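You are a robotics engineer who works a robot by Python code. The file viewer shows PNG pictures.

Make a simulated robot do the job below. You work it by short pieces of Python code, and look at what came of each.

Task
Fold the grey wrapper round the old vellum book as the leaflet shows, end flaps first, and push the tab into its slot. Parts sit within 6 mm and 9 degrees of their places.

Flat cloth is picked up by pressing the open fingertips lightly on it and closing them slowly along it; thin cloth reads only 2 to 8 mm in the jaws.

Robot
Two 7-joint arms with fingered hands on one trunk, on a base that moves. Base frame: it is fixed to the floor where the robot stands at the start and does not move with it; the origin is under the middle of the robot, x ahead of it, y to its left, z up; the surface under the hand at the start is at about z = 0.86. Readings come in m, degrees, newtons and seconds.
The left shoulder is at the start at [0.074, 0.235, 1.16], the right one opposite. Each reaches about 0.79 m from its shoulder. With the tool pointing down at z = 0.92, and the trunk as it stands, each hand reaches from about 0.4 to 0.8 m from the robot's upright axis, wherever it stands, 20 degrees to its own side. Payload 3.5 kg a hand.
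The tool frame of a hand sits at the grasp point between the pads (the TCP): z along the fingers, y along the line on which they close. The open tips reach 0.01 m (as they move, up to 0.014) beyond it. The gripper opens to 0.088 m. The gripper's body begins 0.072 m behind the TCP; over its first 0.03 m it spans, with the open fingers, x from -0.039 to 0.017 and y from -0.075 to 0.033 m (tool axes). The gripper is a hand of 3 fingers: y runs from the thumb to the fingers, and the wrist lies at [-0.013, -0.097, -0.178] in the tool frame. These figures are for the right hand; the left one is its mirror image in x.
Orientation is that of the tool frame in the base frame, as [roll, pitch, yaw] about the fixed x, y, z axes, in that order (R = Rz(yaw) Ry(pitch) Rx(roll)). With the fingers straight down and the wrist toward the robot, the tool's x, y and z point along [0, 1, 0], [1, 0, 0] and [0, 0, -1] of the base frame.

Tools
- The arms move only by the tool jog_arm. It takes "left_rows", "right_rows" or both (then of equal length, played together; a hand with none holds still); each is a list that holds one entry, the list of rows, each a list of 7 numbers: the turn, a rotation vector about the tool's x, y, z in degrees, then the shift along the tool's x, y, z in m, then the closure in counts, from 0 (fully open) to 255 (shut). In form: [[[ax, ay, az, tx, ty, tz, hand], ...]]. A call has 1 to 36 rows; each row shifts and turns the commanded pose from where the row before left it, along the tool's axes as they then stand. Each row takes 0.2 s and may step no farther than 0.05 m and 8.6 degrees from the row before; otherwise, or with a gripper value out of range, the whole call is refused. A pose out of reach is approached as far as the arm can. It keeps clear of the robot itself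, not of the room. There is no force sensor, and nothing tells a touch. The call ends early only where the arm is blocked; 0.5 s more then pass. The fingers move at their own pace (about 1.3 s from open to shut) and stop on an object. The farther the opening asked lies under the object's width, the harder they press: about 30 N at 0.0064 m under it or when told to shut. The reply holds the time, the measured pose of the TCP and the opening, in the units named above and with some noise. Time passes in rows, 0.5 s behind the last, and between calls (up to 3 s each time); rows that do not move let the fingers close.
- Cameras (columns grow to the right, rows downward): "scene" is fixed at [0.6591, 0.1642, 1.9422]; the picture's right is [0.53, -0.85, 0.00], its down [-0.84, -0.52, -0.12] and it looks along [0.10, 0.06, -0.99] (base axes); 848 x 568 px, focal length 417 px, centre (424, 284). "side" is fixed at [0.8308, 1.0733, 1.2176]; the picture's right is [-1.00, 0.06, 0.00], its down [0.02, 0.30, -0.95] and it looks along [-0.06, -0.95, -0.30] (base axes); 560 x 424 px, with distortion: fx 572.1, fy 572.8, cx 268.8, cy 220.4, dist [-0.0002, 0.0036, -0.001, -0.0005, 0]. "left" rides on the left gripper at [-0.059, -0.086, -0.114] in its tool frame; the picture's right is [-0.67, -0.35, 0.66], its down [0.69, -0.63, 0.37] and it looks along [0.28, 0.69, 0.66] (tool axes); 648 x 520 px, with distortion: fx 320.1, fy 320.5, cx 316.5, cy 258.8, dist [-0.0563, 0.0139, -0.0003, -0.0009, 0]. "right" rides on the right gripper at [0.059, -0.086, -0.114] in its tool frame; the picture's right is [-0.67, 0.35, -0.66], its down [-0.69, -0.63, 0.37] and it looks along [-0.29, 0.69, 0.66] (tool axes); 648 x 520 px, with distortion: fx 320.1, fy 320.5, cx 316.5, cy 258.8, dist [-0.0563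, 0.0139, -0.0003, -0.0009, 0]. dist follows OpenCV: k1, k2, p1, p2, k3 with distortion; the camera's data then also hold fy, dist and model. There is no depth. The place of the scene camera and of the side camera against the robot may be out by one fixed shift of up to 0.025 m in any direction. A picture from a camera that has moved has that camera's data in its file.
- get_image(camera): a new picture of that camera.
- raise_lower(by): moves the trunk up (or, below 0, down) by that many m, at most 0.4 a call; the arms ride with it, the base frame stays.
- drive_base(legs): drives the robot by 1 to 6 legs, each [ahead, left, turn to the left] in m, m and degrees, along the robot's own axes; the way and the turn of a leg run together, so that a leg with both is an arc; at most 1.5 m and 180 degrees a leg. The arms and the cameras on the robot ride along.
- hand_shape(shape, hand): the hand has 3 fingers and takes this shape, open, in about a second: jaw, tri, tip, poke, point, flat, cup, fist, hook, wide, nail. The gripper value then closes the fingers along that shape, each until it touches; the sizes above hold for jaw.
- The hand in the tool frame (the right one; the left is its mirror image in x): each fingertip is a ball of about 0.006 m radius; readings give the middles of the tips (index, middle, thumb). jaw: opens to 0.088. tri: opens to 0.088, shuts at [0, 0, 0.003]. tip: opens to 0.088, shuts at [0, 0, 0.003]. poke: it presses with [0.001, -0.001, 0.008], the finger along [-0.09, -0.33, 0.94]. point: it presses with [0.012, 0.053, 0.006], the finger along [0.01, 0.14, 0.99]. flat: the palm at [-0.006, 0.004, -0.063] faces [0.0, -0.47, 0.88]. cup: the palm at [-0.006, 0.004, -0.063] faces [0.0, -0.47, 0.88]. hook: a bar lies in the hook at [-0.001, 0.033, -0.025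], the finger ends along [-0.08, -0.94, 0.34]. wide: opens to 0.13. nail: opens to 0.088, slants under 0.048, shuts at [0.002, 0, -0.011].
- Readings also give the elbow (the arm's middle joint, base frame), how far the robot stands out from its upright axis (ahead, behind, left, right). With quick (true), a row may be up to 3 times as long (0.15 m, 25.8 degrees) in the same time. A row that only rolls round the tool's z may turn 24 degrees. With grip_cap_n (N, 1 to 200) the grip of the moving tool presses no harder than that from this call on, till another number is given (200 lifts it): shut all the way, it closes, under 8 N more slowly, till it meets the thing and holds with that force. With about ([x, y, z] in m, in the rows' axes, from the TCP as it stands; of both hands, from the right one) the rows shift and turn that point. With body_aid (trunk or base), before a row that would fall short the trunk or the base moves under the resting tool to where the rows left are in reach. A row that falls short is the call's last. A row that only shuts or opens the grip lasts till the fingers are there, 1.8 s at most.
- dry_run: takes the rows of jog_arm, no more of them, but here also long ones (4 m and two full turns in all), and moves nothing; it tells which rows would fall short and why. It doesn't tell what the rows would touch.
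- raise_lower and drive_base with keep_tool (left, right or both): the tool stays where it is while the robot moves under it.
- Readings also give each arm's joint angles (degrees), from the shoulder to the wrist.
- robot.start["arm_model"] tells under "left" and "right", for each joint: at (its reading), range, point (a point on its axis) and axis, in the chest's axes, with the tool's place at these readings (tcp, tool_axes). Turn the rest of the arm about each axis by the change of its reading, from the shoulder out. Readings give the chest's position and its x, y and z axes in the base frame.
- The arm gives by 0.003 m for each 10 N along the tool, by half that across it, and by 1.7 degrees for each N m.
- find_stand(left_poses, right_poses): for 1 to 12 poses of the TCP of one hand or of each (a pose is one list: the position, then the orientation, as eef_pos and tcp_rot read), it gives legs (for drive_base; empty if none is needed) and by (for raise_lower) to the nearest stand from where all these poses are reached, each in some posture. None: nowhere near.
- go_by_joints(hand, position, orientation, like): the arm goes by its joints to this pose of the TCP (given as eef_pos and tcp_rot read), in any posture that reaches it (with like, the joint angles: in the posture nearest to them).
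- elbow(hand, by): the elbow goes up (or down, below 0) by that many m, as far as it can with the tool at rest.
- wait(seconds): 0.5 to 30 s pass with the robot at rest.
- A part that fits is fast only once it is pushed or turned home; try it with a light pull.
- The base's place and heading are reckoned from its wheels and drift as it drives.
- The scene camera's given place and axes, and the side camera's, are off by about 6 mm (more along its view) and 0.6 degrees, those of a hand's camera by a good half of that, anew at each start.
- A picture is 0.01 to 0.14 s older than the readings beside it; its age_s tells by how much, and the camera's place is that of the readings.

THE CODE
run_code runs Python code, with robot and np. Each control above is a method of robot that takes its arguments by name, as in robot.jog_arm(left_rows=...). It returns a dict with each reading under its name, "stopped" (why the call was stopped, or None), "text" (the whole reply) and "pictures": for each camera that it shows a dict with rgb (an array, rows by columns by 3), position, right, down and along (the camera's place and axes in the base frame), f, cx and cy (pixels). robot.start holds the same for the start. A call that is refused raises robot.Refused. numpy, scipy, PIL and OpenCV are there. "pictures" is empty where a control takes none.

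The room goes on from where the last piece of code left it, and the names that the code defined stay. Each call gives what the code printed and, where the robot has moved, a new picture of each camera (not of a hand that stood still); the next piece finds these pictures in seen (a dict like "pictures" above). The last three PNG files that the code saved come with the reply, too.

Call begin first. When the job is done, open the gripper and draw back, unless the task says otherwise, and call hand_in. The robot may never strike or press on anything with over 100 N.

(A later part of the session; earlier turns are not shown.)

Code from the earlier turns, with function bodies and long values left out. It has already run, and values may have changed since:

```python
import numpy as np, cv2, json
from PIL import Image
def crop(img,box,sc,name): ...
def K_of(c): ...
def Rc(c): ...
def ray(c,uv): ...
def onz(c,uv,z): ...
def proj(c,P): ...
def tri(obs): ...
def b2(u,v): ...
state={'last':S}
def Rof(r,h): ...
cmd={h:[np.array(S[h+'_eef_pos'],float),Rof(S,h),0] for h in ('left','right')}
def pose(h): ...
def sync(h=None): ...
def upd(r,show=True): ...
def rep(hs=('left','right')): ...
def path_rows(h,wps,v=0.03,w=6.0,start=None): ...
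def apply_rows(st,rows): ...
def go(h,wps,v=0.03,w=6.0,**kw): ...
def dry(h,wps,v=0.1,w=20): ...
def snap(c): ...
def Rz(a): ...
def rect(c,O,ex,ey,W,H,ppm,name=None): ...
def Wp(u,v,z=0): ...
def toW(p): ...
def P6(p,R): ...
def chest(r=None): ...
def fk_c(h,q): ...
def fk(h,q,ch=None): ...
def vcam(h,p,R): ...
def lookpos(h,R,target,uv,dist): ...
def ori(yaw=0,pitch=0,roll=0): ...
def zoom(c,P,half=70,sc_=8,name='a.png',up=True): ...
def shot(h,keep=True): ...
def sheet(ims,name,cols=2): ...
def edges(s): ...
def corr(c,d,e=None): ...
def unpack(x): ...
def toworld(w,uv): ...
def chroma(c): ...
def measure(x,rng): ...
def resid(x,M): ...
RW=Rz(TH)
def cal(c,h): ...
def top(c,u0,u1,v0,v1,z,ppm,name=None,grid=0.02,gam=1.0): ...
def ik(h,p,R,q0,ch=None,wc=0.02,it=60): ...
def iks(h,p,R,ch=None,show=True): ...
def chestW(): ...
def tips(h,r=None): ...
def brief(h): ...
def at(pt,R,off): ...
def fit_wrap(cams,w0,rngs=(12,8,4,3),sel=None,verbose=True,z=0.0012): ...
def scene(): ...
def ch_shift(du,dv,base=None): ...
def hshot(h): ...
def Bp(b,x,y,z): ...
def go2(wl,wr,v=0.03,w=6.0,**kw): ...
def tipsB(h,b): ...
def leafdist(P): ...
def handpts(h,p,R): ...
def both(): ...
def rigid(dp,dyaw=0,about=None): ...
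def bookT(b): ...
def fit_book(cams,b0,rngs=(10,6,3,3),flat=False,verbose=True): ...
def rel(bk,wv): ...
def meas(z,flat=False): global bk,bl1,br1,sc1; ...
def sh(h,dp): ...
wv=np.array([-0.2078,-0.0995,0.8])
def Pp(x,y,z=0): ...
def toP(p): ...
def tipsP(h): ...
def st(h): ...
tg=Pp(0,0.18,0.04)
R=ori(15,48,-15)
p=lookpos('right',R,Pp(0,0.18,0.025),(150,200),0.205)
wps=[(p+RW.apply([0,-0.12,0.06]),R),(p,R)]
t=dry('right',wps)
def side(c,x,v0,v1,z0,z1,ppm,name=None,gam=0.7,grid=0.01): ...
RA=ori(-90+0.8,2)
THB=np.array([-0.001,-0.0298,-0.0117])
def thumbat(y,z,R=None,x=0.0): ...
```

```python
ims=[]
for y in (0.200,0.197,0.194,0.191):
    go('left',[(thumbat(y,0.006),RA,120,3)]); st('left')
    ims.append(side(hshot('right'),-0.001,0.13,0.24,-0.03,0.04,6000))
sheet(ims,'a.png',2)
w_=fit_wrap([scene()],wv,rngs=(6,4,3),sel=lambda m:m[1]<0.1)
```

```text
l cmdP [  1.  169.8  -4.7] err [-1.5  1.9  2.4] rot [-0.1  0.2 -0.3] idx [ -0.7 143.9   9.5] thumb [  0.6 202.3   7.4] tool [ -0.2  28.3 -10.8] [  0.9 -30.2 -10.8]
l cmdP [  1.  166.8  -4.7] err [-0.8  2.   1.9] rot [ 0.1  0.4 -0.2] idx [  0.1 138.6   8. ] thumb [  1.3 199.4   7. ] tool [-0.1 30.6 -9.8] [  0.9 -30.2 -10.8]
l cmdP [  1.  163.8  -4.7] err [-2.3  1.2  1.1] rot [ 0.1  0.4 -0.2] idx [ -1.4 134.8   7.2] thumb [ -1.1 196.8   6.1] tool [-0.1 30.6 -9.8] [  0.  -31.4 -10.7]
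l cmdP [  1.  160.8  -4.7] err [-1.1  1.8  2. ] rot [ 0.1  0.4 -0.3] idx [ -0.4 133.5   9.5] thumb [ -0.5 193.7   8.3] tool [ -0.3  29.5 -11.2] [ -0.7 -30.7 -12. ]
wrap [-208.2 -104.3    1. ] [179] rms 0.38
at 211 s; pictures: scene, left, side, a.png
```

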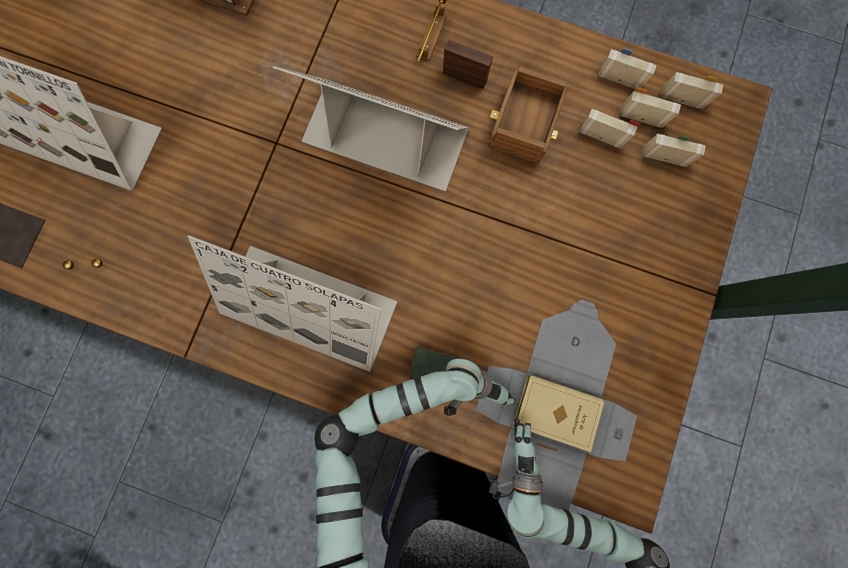

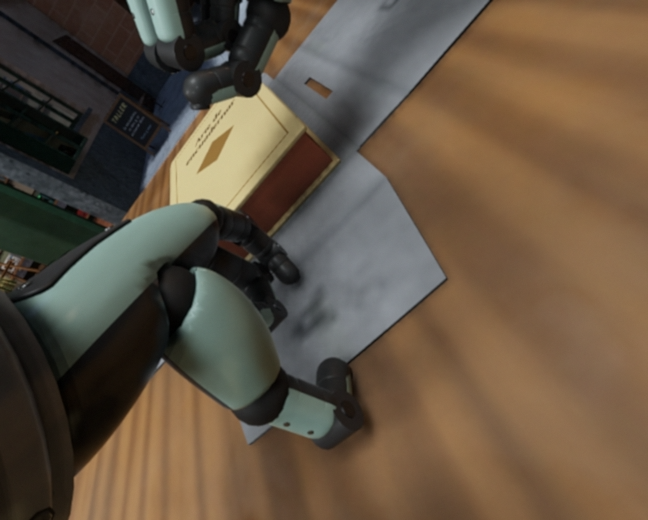

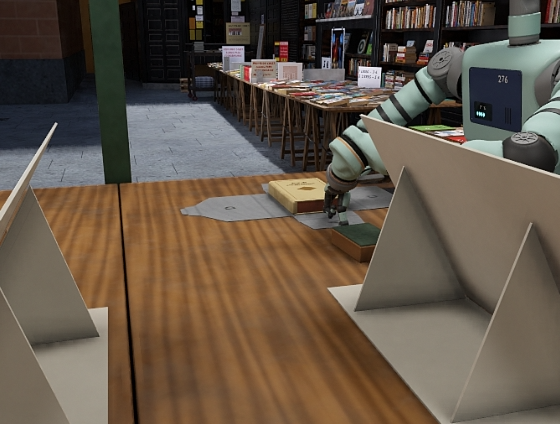

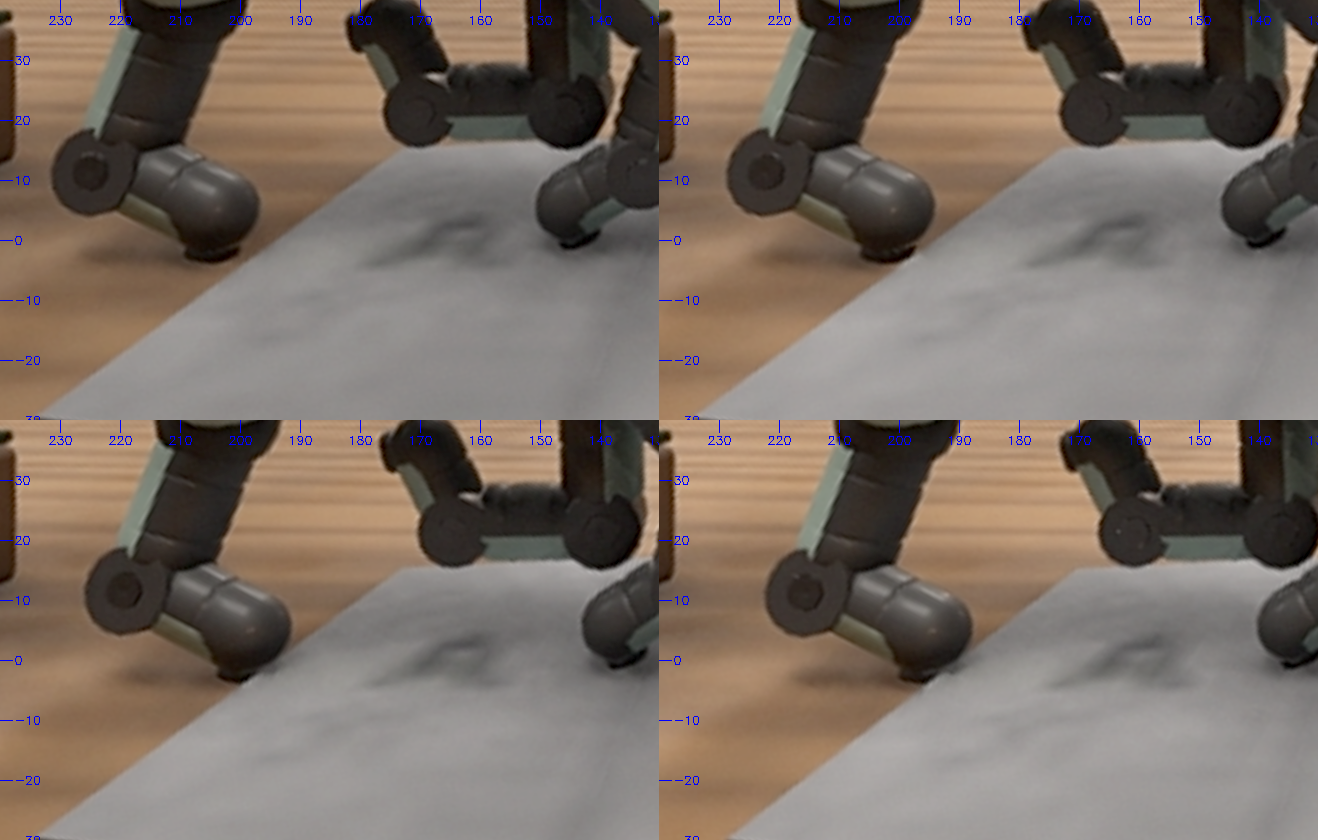

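```python
ims=[]
for y,z in ((0.190,0.010),(0.1885,0.015),(0.187,0.021)):
    go('left',[(thumbat(y,z),RA,120,3)]); st('left')
    ims.append(side(hshot('right'),-0.001,0.09,0.24,-0.03,0.06,4500))
sheet(ims,'a.png',2)
w_=fit_wrap([scene()],wv,rngs=(6,4,3),sel=lambda m:m[1]<0.1)
```

```text
l cmdP [  1.  159.8  -0.7] err [-1.4  2.2 -0.7] rot [-0.1  0.4 -0.3] idx [ -0.2 133.4  10.1] thumb [  0.4 191.6   8.2] tool [  0.2  29.1 -10.4] [  0.6 -29.2 -10.7]
l cmdP [  1.  158.3   4.3] err [-2.1  1.   0.4] rot [-0.1  0.4 -0.3] idx [ -1.  130.7  16.2] thumb [ -0.8 190.   15. ] tool [  0.2  29.1 -10.4] [  0.1 -30.2 -11.4]
l cmdP [  1.  156.8  10.3] err [-1.   1.6 -0.2] rot [-0.1  0.4 -0.3] idx [  0.1 129.7  21.6] thumb [  0.3 189.   20.4] tool [  0.2  29.1 -10.4] [  0.1 -30.2 -11.4]
wrap [-207.9 -108.2    0.9] [179] rms 0.39
at 214 s; pictures: scene, left, side, a.png
```

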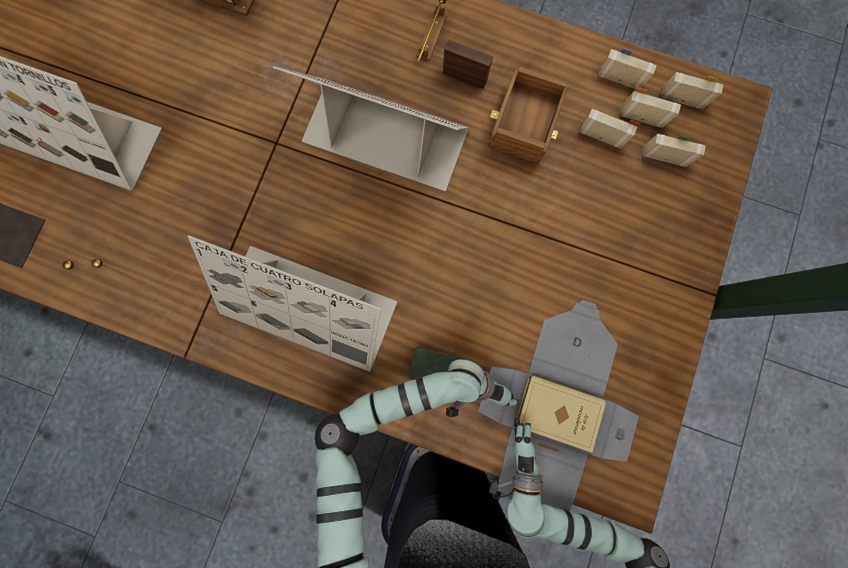

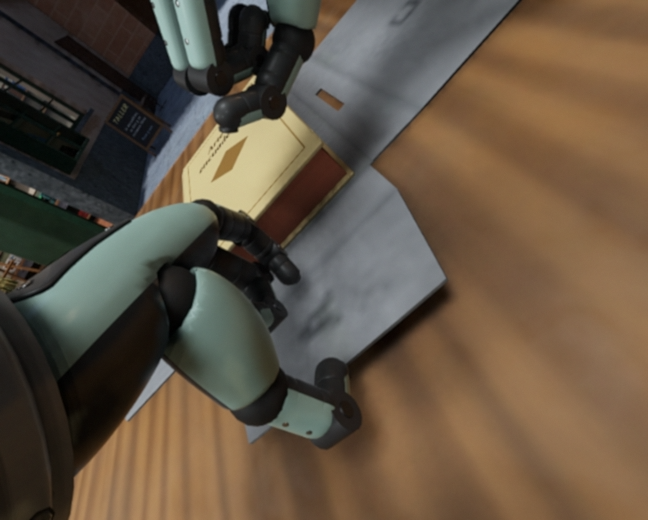

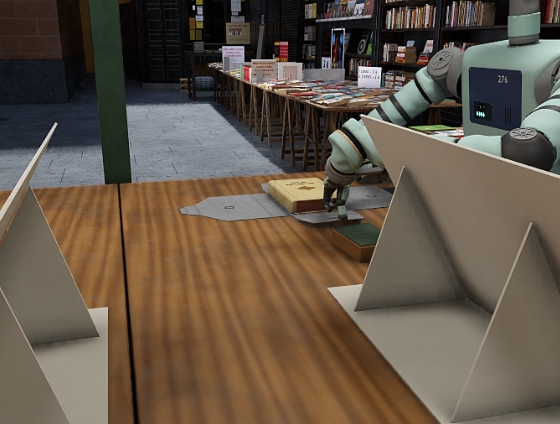

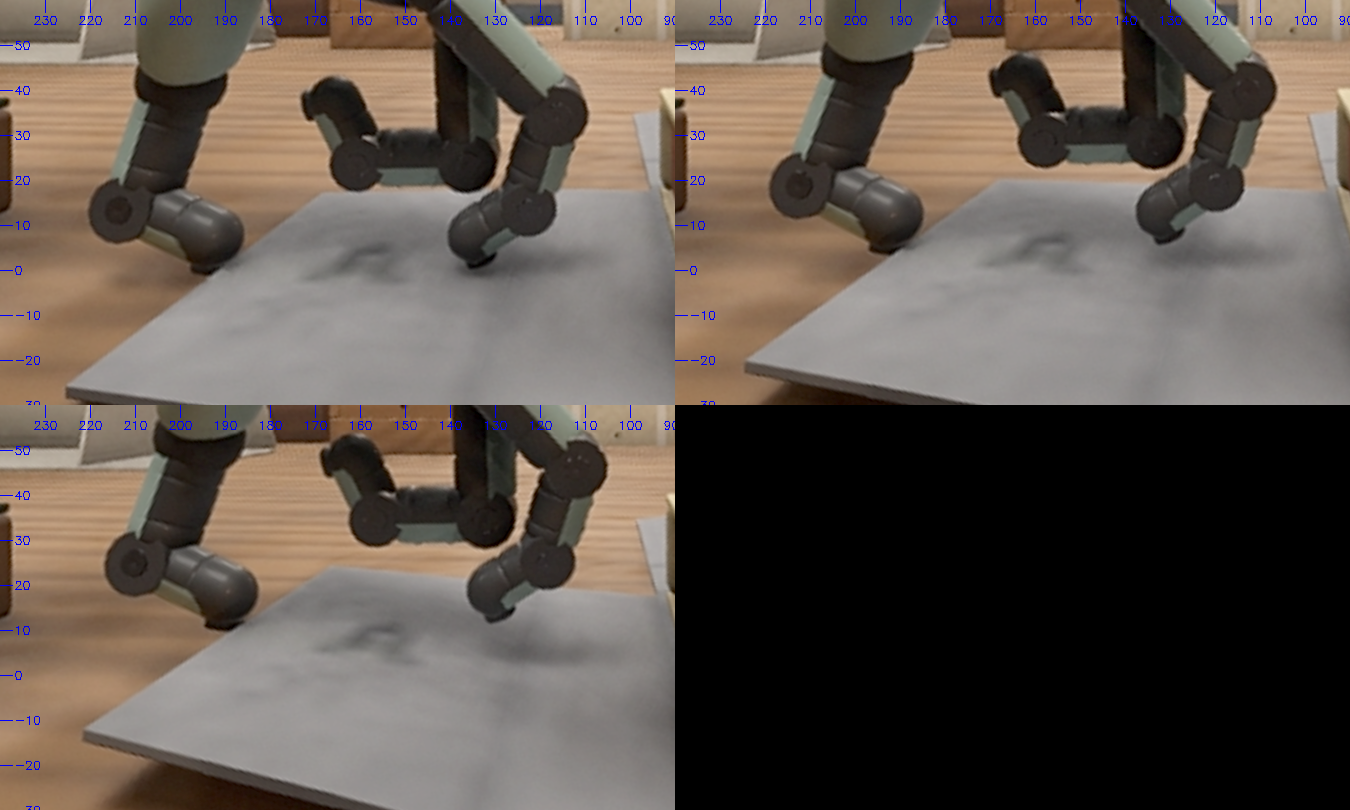

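```python
ims=[]
yc=0.089
for a,rad in ((14,0.0978),(22,0.0972),(32,0.0965),(44,0.0955)):
    y=yc+rad*np.cos(np.radians(a))+0.0004; z=rad*np.sin(np.radians(a))+0.007
    go('left',[(thumbat(y,z),RA,120)],v=0.003); st('left')
    ims.append(side(hshot('right'),-0.001,0.07,0.23,-0.03,0.10,4000))
sheet(ims,'a.png',2)
w_=fit_wrap([scene()],w_,rngs=(6,4,3),sel=lambda m:m[1]<0.1)
```

```text
l cmdP [  1.  154.1  20. ] err [-0.3  0.5 -0.3] rot [-0.1  0.4 -0.3] idx [  0.9 125.9  31.2] thumb [  1.1 185.2  30. ] tool [  0.2  29.1 -10.4] [  0.1 -30.2 -11.4]
l cmdP [  1.  149.3  32.8] err [-1.6  0.3 -2.6] rot [-0.1  0.4 -0.3] idx [ -0.5 121.   41.7] thumb [ -0.3 180.3  40.5] tool [  0.2  29.1 -10.4] [  0.1 -30.2 -11.4]
l cmdP [  1.  141.   47.5] err [-1.3  0.3  0.1] rot [-0.1  0.4 -0.4] idx [ -0.2 112.7  59.1] thumb [  0.1 172.   57.9] tool [  0.2  29.1 -10.4] [  0.1 -30.2 -11.4]
l cmdP [  1.  127.9  62.7] err [-3.3  0.2  0.2] rot [-0.1  0.4 -0.4] idx [-2.2 99.4 74.4] thumb [ -2.  158.7  73.2] tool [  0.2  29.1 -10.4] [  0.1 -30.2 -11.4]
wrap [-207.8 -109.8    0.9] [179] rms 0.38
at 221 s; pictures: scene, left, side, a.png
```

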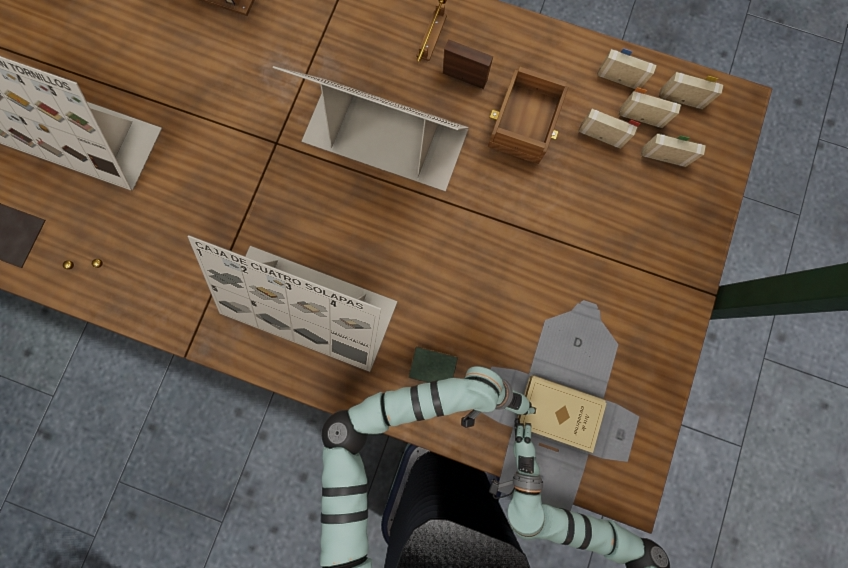

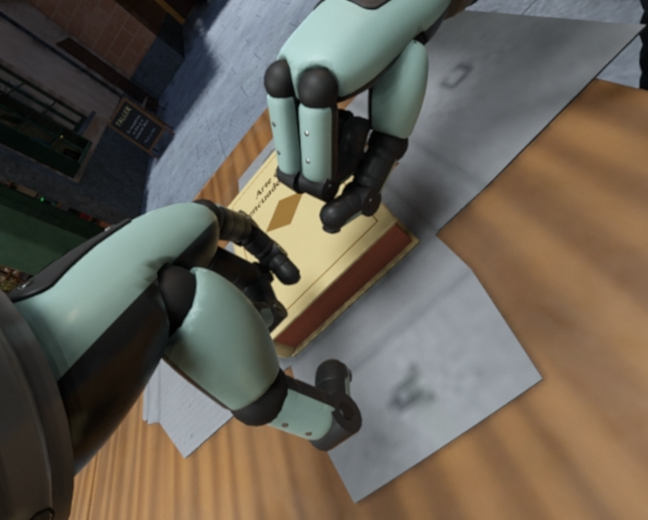

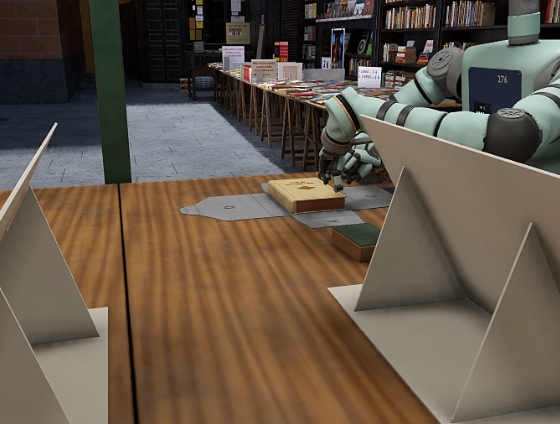

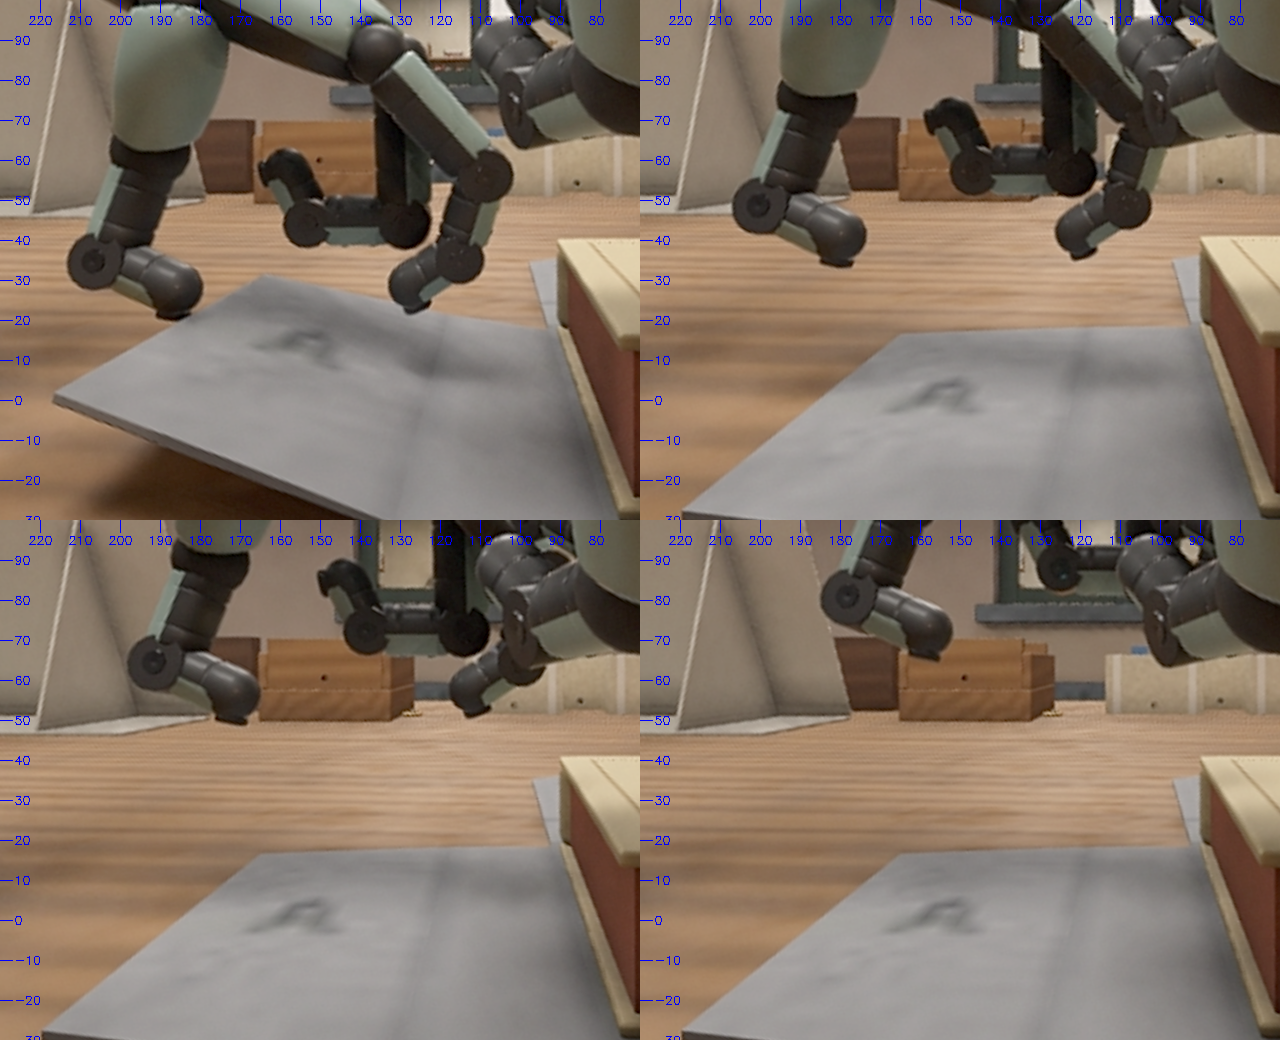

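```python
wv=w_.copy()
go('right',[(sh('right',[-0.012,-0.025,0.0]),None)])
go('left',[(thumbat(0.207,0.07),RA,120),(thumbat(0.207,0.015),RA,120)],v=0.02)
go('left',[(thumbat(0.205,0.006),RA,120,3)]); st('left')
go('left',[(thumbat(0.1955,0.006),RA,120,5)]); st('left')
ims=[side(hshot('right'),-0.001,0.08,0.24,-0.03,0.10,4000)]
def edge2(t1,t2,y0=0.0975,l1=0.036,l2=0.0625):
    a=np.radians(t1);b=np.radians(t1+t2); return y0+l1*np.cos(a)+l2*np.cos(b),0.0006+l1*np.sin(a)+l2*np.sin(b)
def arcA(ts,dy=-0.0015): 
    return [(thumbat(edge2(0.12*t,t)[0]+dy,edge2(0.12*t,t)[1]+0.0065),RA,120,1) for t in ts]
for ts in (np.arange(2,16,2),np.arange(16,36,3),np.arange(37,60,3)):
    go('left',arcA(ts)); st('left'); ims.append(side(hshot('right'),-0.001,0.08,0.24,-0.03,0.10,4000))
sheet(ims,'a.png',2)
w_=fit_wrap([scene()],wv,rngs=(6,4,3),sel=lambda m:m[1]<0.1)
```

```text
l cmdP [  0.9 174.8  -4.7] err [-1.3  1.2  1.7] rot [-0.1  0.3 -0.2] idx [ -1.2 148.1   9.4] thumb [  0.  206.6   7.3] tool [ -0.8  28.3 -11.4] [  0.1 -30.2 -11.4]
l cmdP [  0.9 165.3  -4.7] err [-0.4  1.7  1.5] rot [ 0.2  0.2 -0.2] idx [ -0.3 139.1   9.1] thumb [ -0.2 197.9   6.6] tool [ -0.8  28.3 -11.4] [ -0.9 -30.5 -10.8]
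l cmdP [  0.9 162.   14.4] err [-1.6 -0.6 -0.7] rot [-0.1  0.3 -0.3] idx [ -0.2 131.9  25.3] thumb [ -0.1 190.9  23.7] tool [  0.6  29.9 -10.5] [  0.3 -29.1 -11.1]
l cmdP [  0.9 150.9  37.6] err [-2.   0.7  1.5] rot [-0.1  0.3 -0.2] idx [ -0.6 122.1  50.7] thumb [ -1.5 182.7  49.3] tool [  0.6  29.9 -10.5] [ -0.6 -30.7 -11.3]
l cmdP [  0.9 128.   57.4] err [-0.6  0.3  0.1] rot [ 0.1  0.4 -0.3] idx [ 0.9 98.8 69. ] thumb [  0.1 159.4  67.8] tool [  0.6  29.9 -10.5] [ -0.6 -30.7 -11.3]
wrap [-207.3 -113.9    0.7] [180] rms 0.4
at 231 s; pictures: scene, right, left, side, a.png
```

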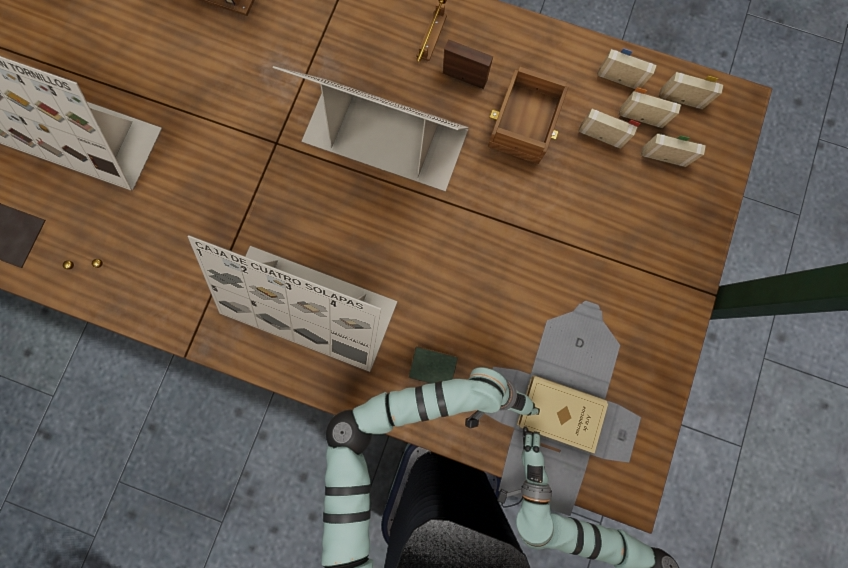

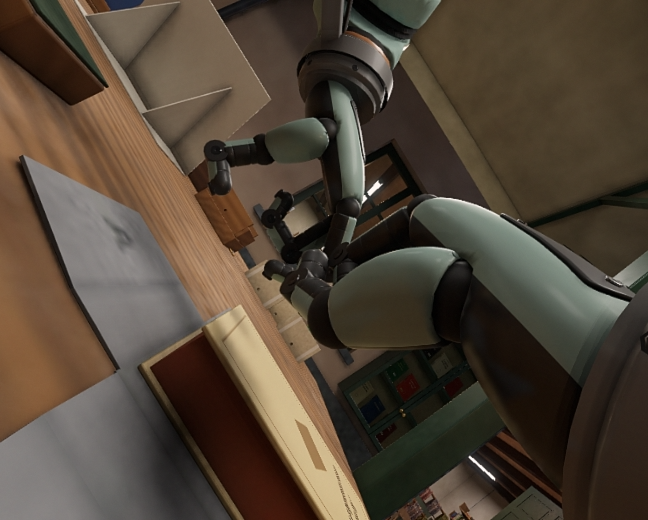

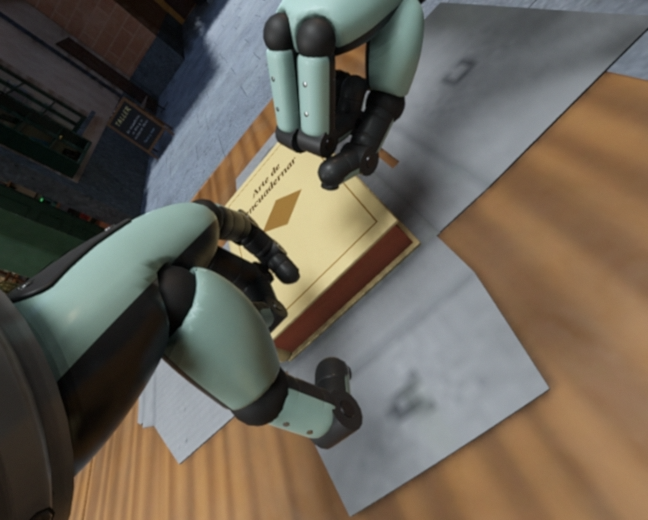

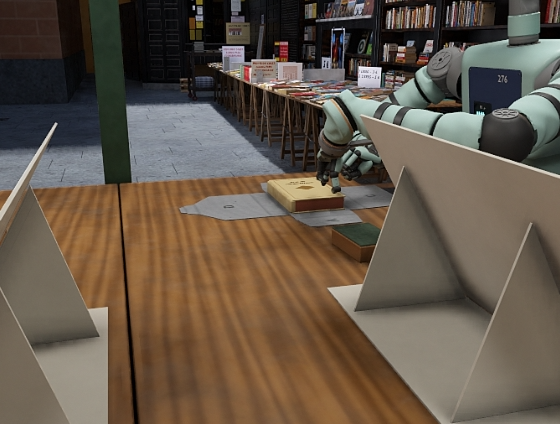

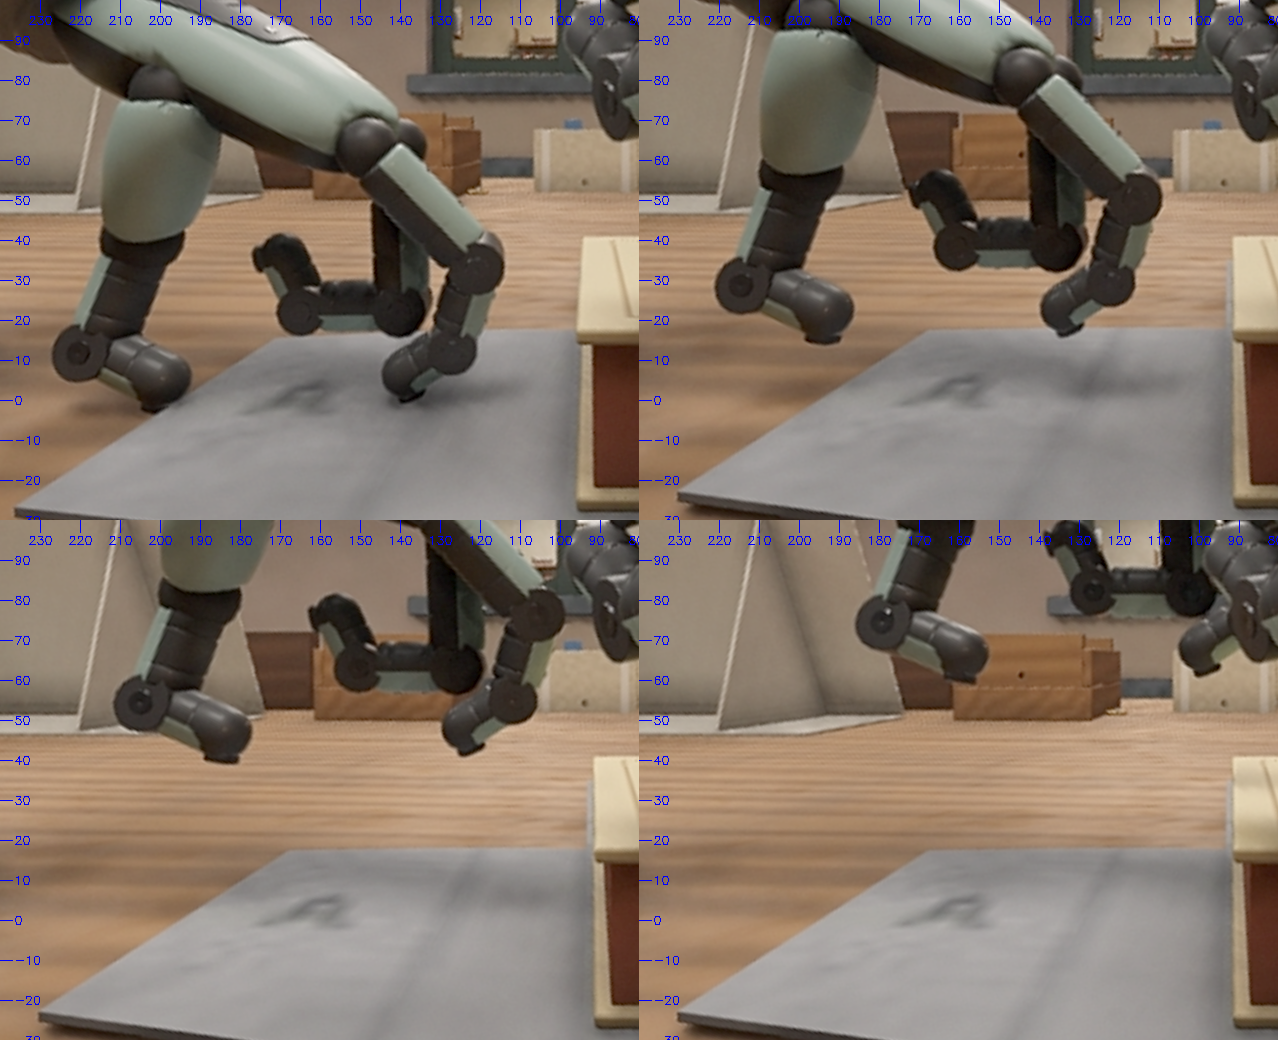

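```python
wv=w_.copy()
c=hshot('right'); _=side(c,-0.058,0.09,0.21,-0.02,0.03,10000,'a.png')
go('left',[(thumbat(0.21,0.06,x=0.025),RA,120)],v=0.02)
go('right',[(Pp(-0.14,0.09,0.10),ori(15,15))])
upd(robot.hand_shape(shape='flat',hand='right')); cmd['right'][2]=0; r=upd(robot.wait(seconds=1.0)); print(r['right_fingertips'])
RF=ori(12,8); MID=np.array([-0.009,0.089,-0.0172])
wps=[(at(Pp(-0.085,0.172,0.05),RF,MID),RF),(at(Pp(-0.078,0.172,0.015),RF,MID),RF)]
t=dry('right',wps+[(at(Pp(-0.03,0.172,0.008),RF,MID),RF)]); print(t)
if t.startswith('every'):
    go('right',wps+[(None,None,None,2)],v=0.02); print(tipsP('right')); rep()
```

```text
[[0.0089, 0.0814, -0.0197], [-0.0091, 0.0841, -0.0097], [0.0334, 0.0478, -0.0385]]
every row is in reach
right fingertips at the last pose, as now bent (base frame): [[0.599, -0.05, 0.869], [0.61, -0.065, 0.86], [0.556, -0.042, 0.883]]
[[ -87.3  189.5   17.2]
 [ -77.8  173.9   10.1]
 [-127.3  206.4   31.2]]
left p [ 0.6664 -0.0438  0.9097] rot [178.0, 0.3, 13.0] open 0.0468 err mm [0.4 0.8 0.4] deg 0.41 q [70.4, 45.1, -54.8, 83.7, 122.6, -76.9, -23.7] elb [0.4088, 0.2073, 1.0735]
right p [ 0.4862 -0.1015  0.8465] rot [172.1, 0.0, 114.6] open 0.0809 err mm [1.6 1.7 0.9] deg 0.16 q [33.7, 6.6, -61.4, 123.2, 33.5, -131.2, 103.2] elb [0.4058, -0.4108, 0.8706]
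t 237.7 base [0.1595, -0.2291, 12.3] chest [0.1775, -0.2233, 1.1441] [0.9671, 0.2078, -0.1466]
at 238 s; pictures: scene, right, left, side, a.png
```

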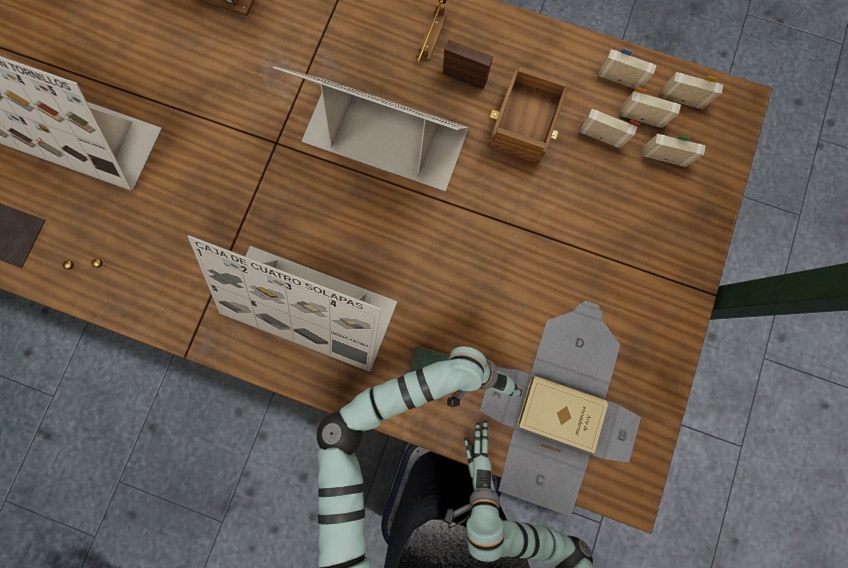

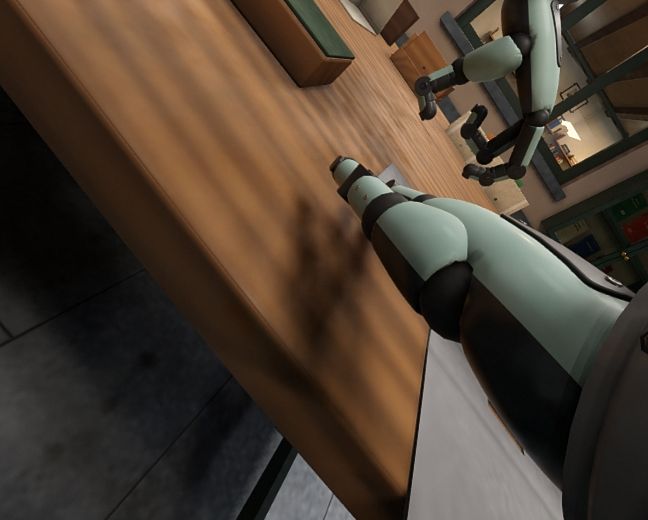

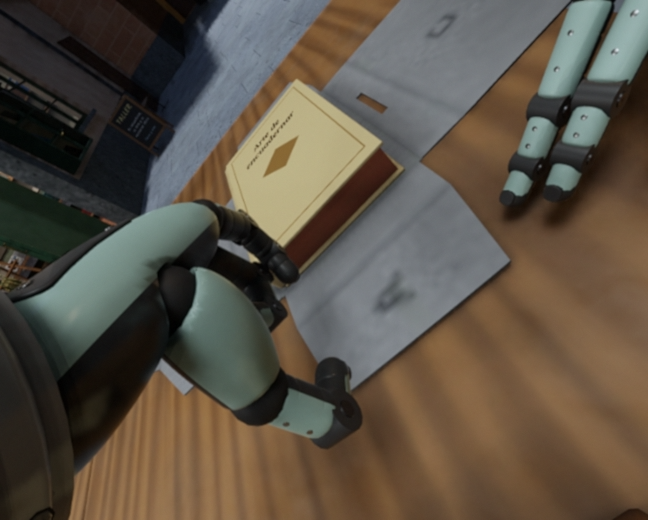

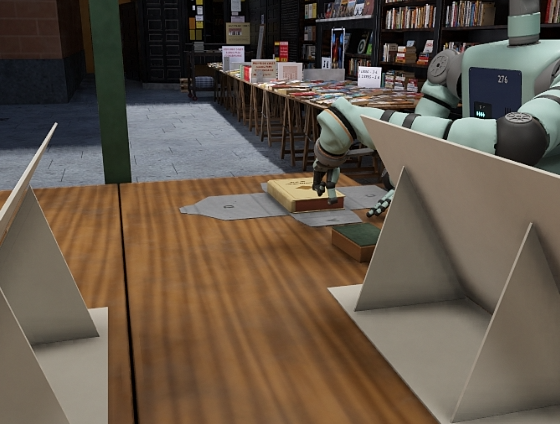

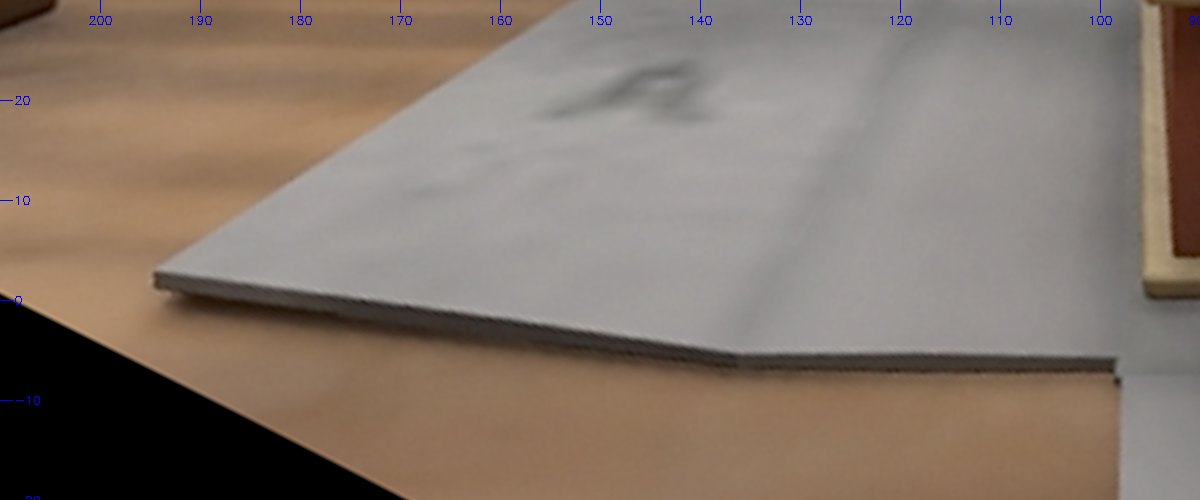

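```python
go('right',[(sh('right',[0,0,0.02]),None)])
r=upd(robot.elbow(hand='right',by=0.2)); rep(['right']); print(toW(r['right_elbow']))
MID=np.array([-0.0091,0.0841,-0.0097]); RF=ori(14,8)
go('right',[(at(Pp(-0.074,0.178,0.02),RF,MID),RF),(at(Pp(-0.074,0.178,0.0075),RF,MID),RF,None,4)],v=0.02); print(tipsP('right')); rep(['right']); print(toW(state['last']['right_elbow']))
```

```text
right p [ 0.4873 -0.1003  0.866 ] rot [171.9, 0.0, 114.4] open 0.0809 err mm [2.7 2.9 0.4] deg 0.13 q [83.1, 19.5, -89.9, 125.8, 70.7, -126.7, 155.2] elb [0.5661, -0.3766, 1.0709]
t 239.9 base [0.1595, -0.2291, 12.3] chest [0.1778, -0.2246, 1.1417] [0.9669, 0.2077, -0.1482]
[-0.3526 -0.2363  0.2109]
[[ -80.1  196.3   16.8]
 [ -70.   180.9    9.8]
 [-120.6  211.9   30.7]]
right p [ 0.4931 -0.0954  0.846 ] rot [172.0, 0.1, 116.4] open 0.0809 err mm [ 1.6  2.1 -0.2] deg 0.13 q [81.0, 19.7, -91.6, 122.8, 63.5, -120.0, 148.6] elb [0.5668, -0.3817, 1.0575]
t 241.3 base [0.1595, -0.2291, 12.3] chest [0.1777, -0.2249, 1.1418] [0.9669, 0.2078, -0.148]
[-0.353  -0.2414  0.1975]
at 241 s; pictures: scene, right, side
```

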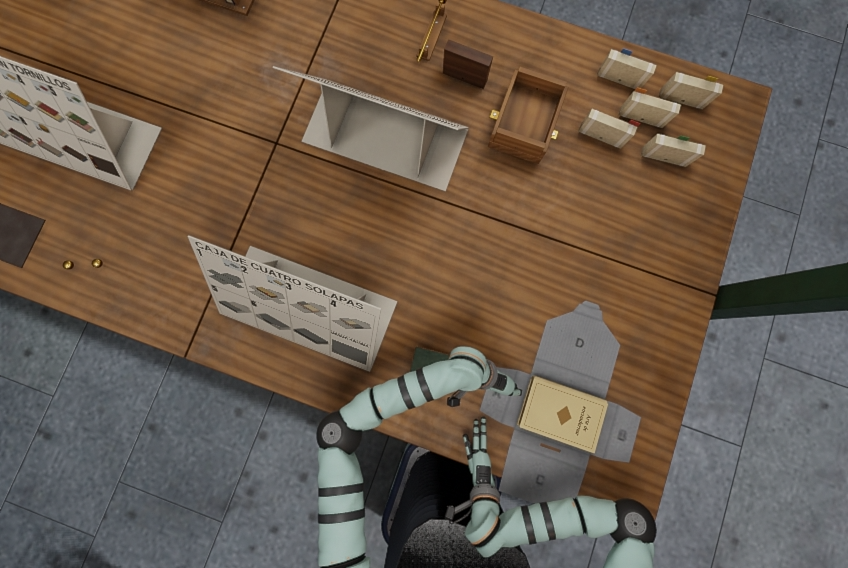

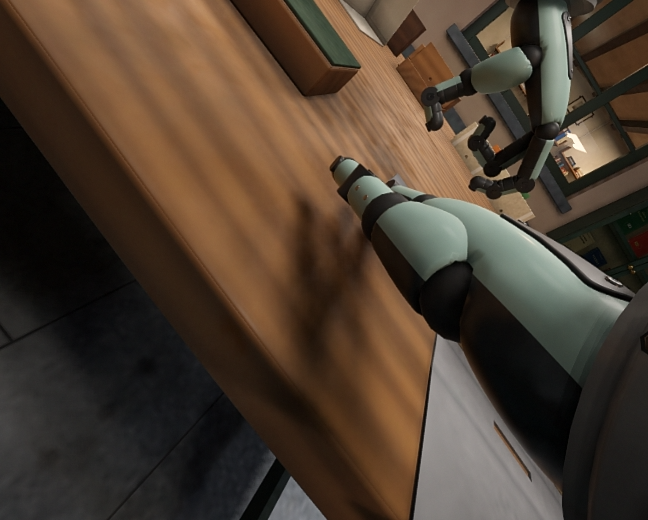

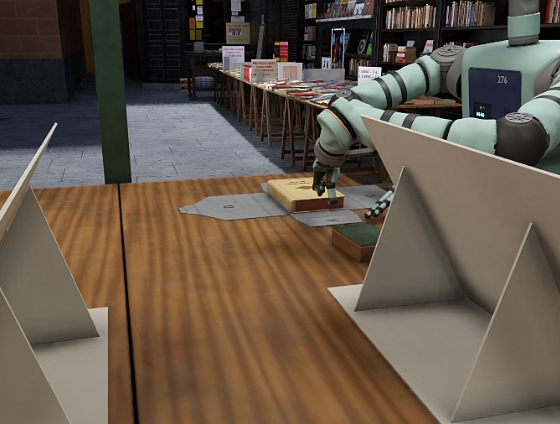

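```python
X=0.02
go('left',[(thumbat(0.207,0.015,x=X),RA,120)],v=0.02)
go('left',[(thumbat(0.205,0.006,x=X),RA,120,3)]); st('left')
go('left',[(thumbat(0.192,0.006,x=X),RA,120,6)]); st('left')
ims=[hshot('left')['rgb']]
for y,z in ((0.191,0.010),(0.1895,0.015),(0.188,0.021),(0.1865,0.025)):
    go('left',[(thumbat(y,z,x=X),RA,120,3)]); st('left')
ims.append(hshot('left')['rgb']); sheet(ims,'a.png')
w_=fit_wrap([scene()],wv,rngs=(6,4,3),sel=lambda m:m[1]<0.1)
```

```text
l cmdP [ 21.1 174.8  -4.7] err [-0.8 -0.7  1.2] rot [-0.   0.3 -0.3] idx [ 20.9 144.6   8. ] thumb [ 19.8 205.2   6.7] tool [  0.6  29.9 -10.5] [ -0.6 -30.7 -11.3]
l cmdP [ 21.1 161.8  -4.7] err [-1.3  2.4  2.3] rot [ 0.2  0.3 -0.2] idx [ 20.5 134.7   9. ] thumb [ 20.1 195.6   8.1] tool [  0.6  29.9 -10.5] [  0.2 -31.  -11.5]
l cmdP [ 21.1 160.8  -0.7] err [-3.2  2.3 -0.3] rot [-0.1  0.4 -0.3] idx [ 17.8 134.2  11.1] thumb [ 17.9 192.8   8.5] tool [ -0.1  29.4 -11. ] [ -0.2 -29.3 -10.6]
l cmdP [ 21.1 159.3   4.3] err [-1.1  1.   0.8] rot [ 0.1  0.3 -0.4] idx [ 19.9 131.3  17.1] thumb [ 20.  189.9  14.7] tool [ -0.1  29.4 -11. ] [ -0.2 -29.3 -10.6]
l cmdP [ 21.1 157.8  10.3] err [-2.2 -0.2  0.6] rot [ 0.1  0.3 -0.4] idx [ 18.7 128.6  22.9] thumb [ 19.  188.2  21. ] tool [ -0.1  29.4 -11. ] [ -0.1 -30.2 -11.1]
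l cmdP [ 21.1 156.3  14.3] err [-0.7 -0.6 -0. ] rot [ 0.1  0.3 -0.4] idx [ 20.2 126.7  26.3] thumb [ 20.5 186.3  24.4] tool [ -0.1  29.4 -11. ] [ -0.1 -30.2 -11.1]
wrap [-207.9 -123.1    0.6] [173] rms 0.39
at 248 s; pictures: scene, left, side, a.png
```

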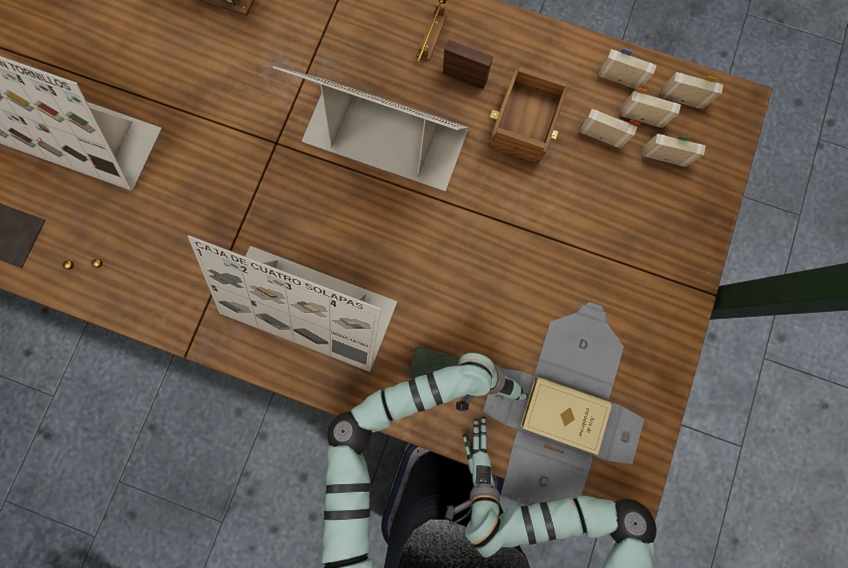

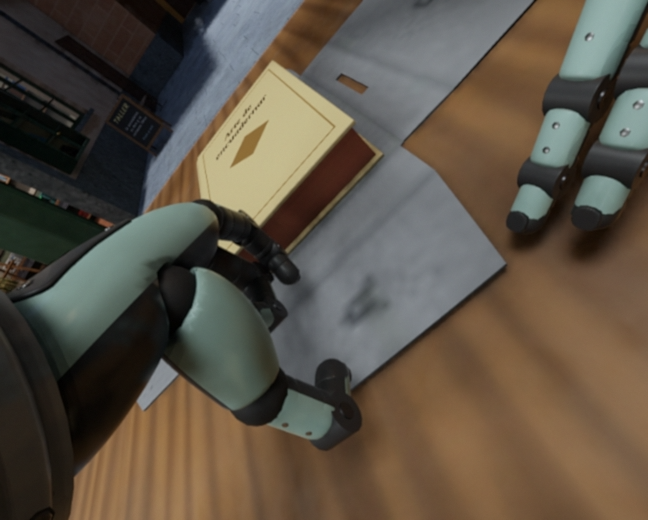

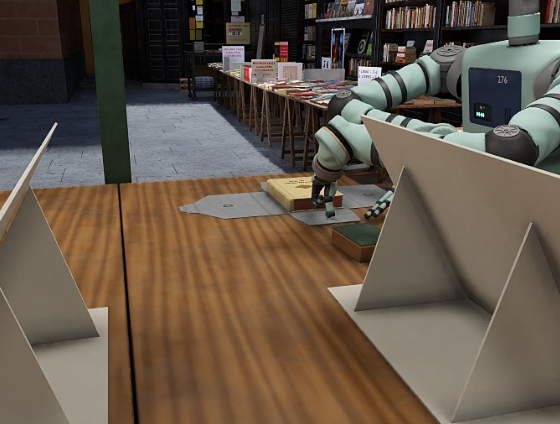

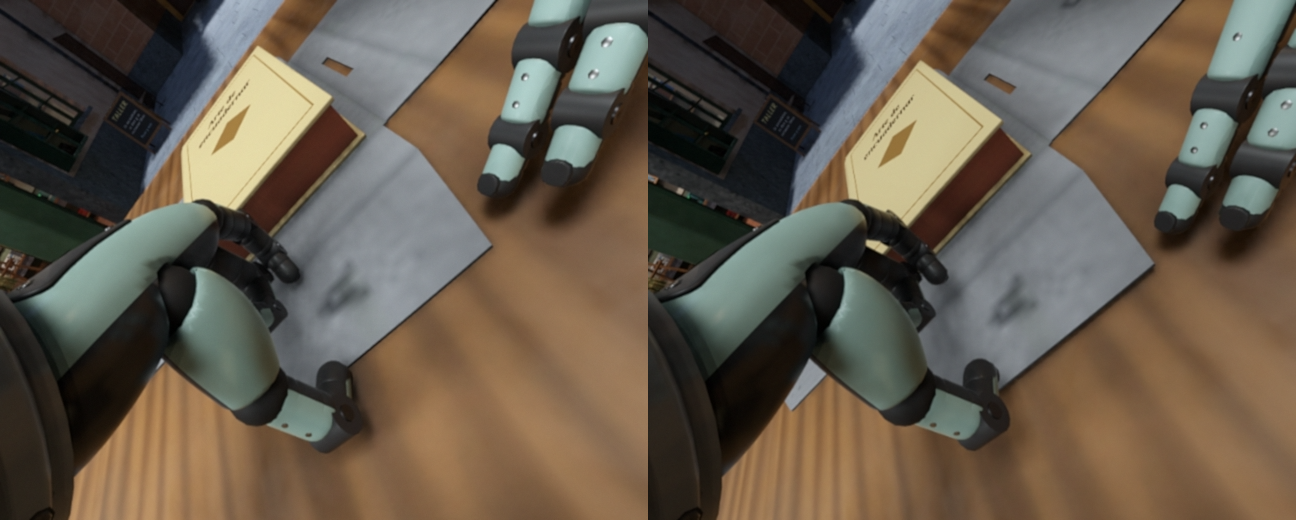

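```python
wv=w_.copy()
cl=hshot('left'); cr=hshot('right'); cs_=scene()
def draw(c,Ps,name=None,box=None,sc_=4,col=(255,0,0)):
    im=c['rgb']; H,Wd=im.shape[:2]; box=box or (0,0,Wd,H)
    im=np.array(Image.fromarray(im).crop(box).resize((int((box[2]-box[0])*sc_),int((box[3]-box[1])*sc_)),Image.BICUBIC))
    for P in Ps:
        for u,v in proj(c,np.atleast_2d(P)): cv2.circle(im,(int(round((u-box[0]+0.5)*sc_)),int(round((v-box[1]+0.5)*sc_))),2,col,-1)
    if name: Image.fromarray(im).save(name)
    return im
_=draw(cl,[Pp(-0.058,0.196,z) for z in (0.0015,0.0065,0.0115)]+[Pp(-0.070,0.1335,0.0015),Pp(-0.070,0.098,0.0015)],'a.png',(380,120,560,300),5)
Image.fromarray(cr['rgb']).resize((1296,1040),Image.BICUBIC).save('b.png')
```

```text
at 248 s; pictures: a.png, b.png
```

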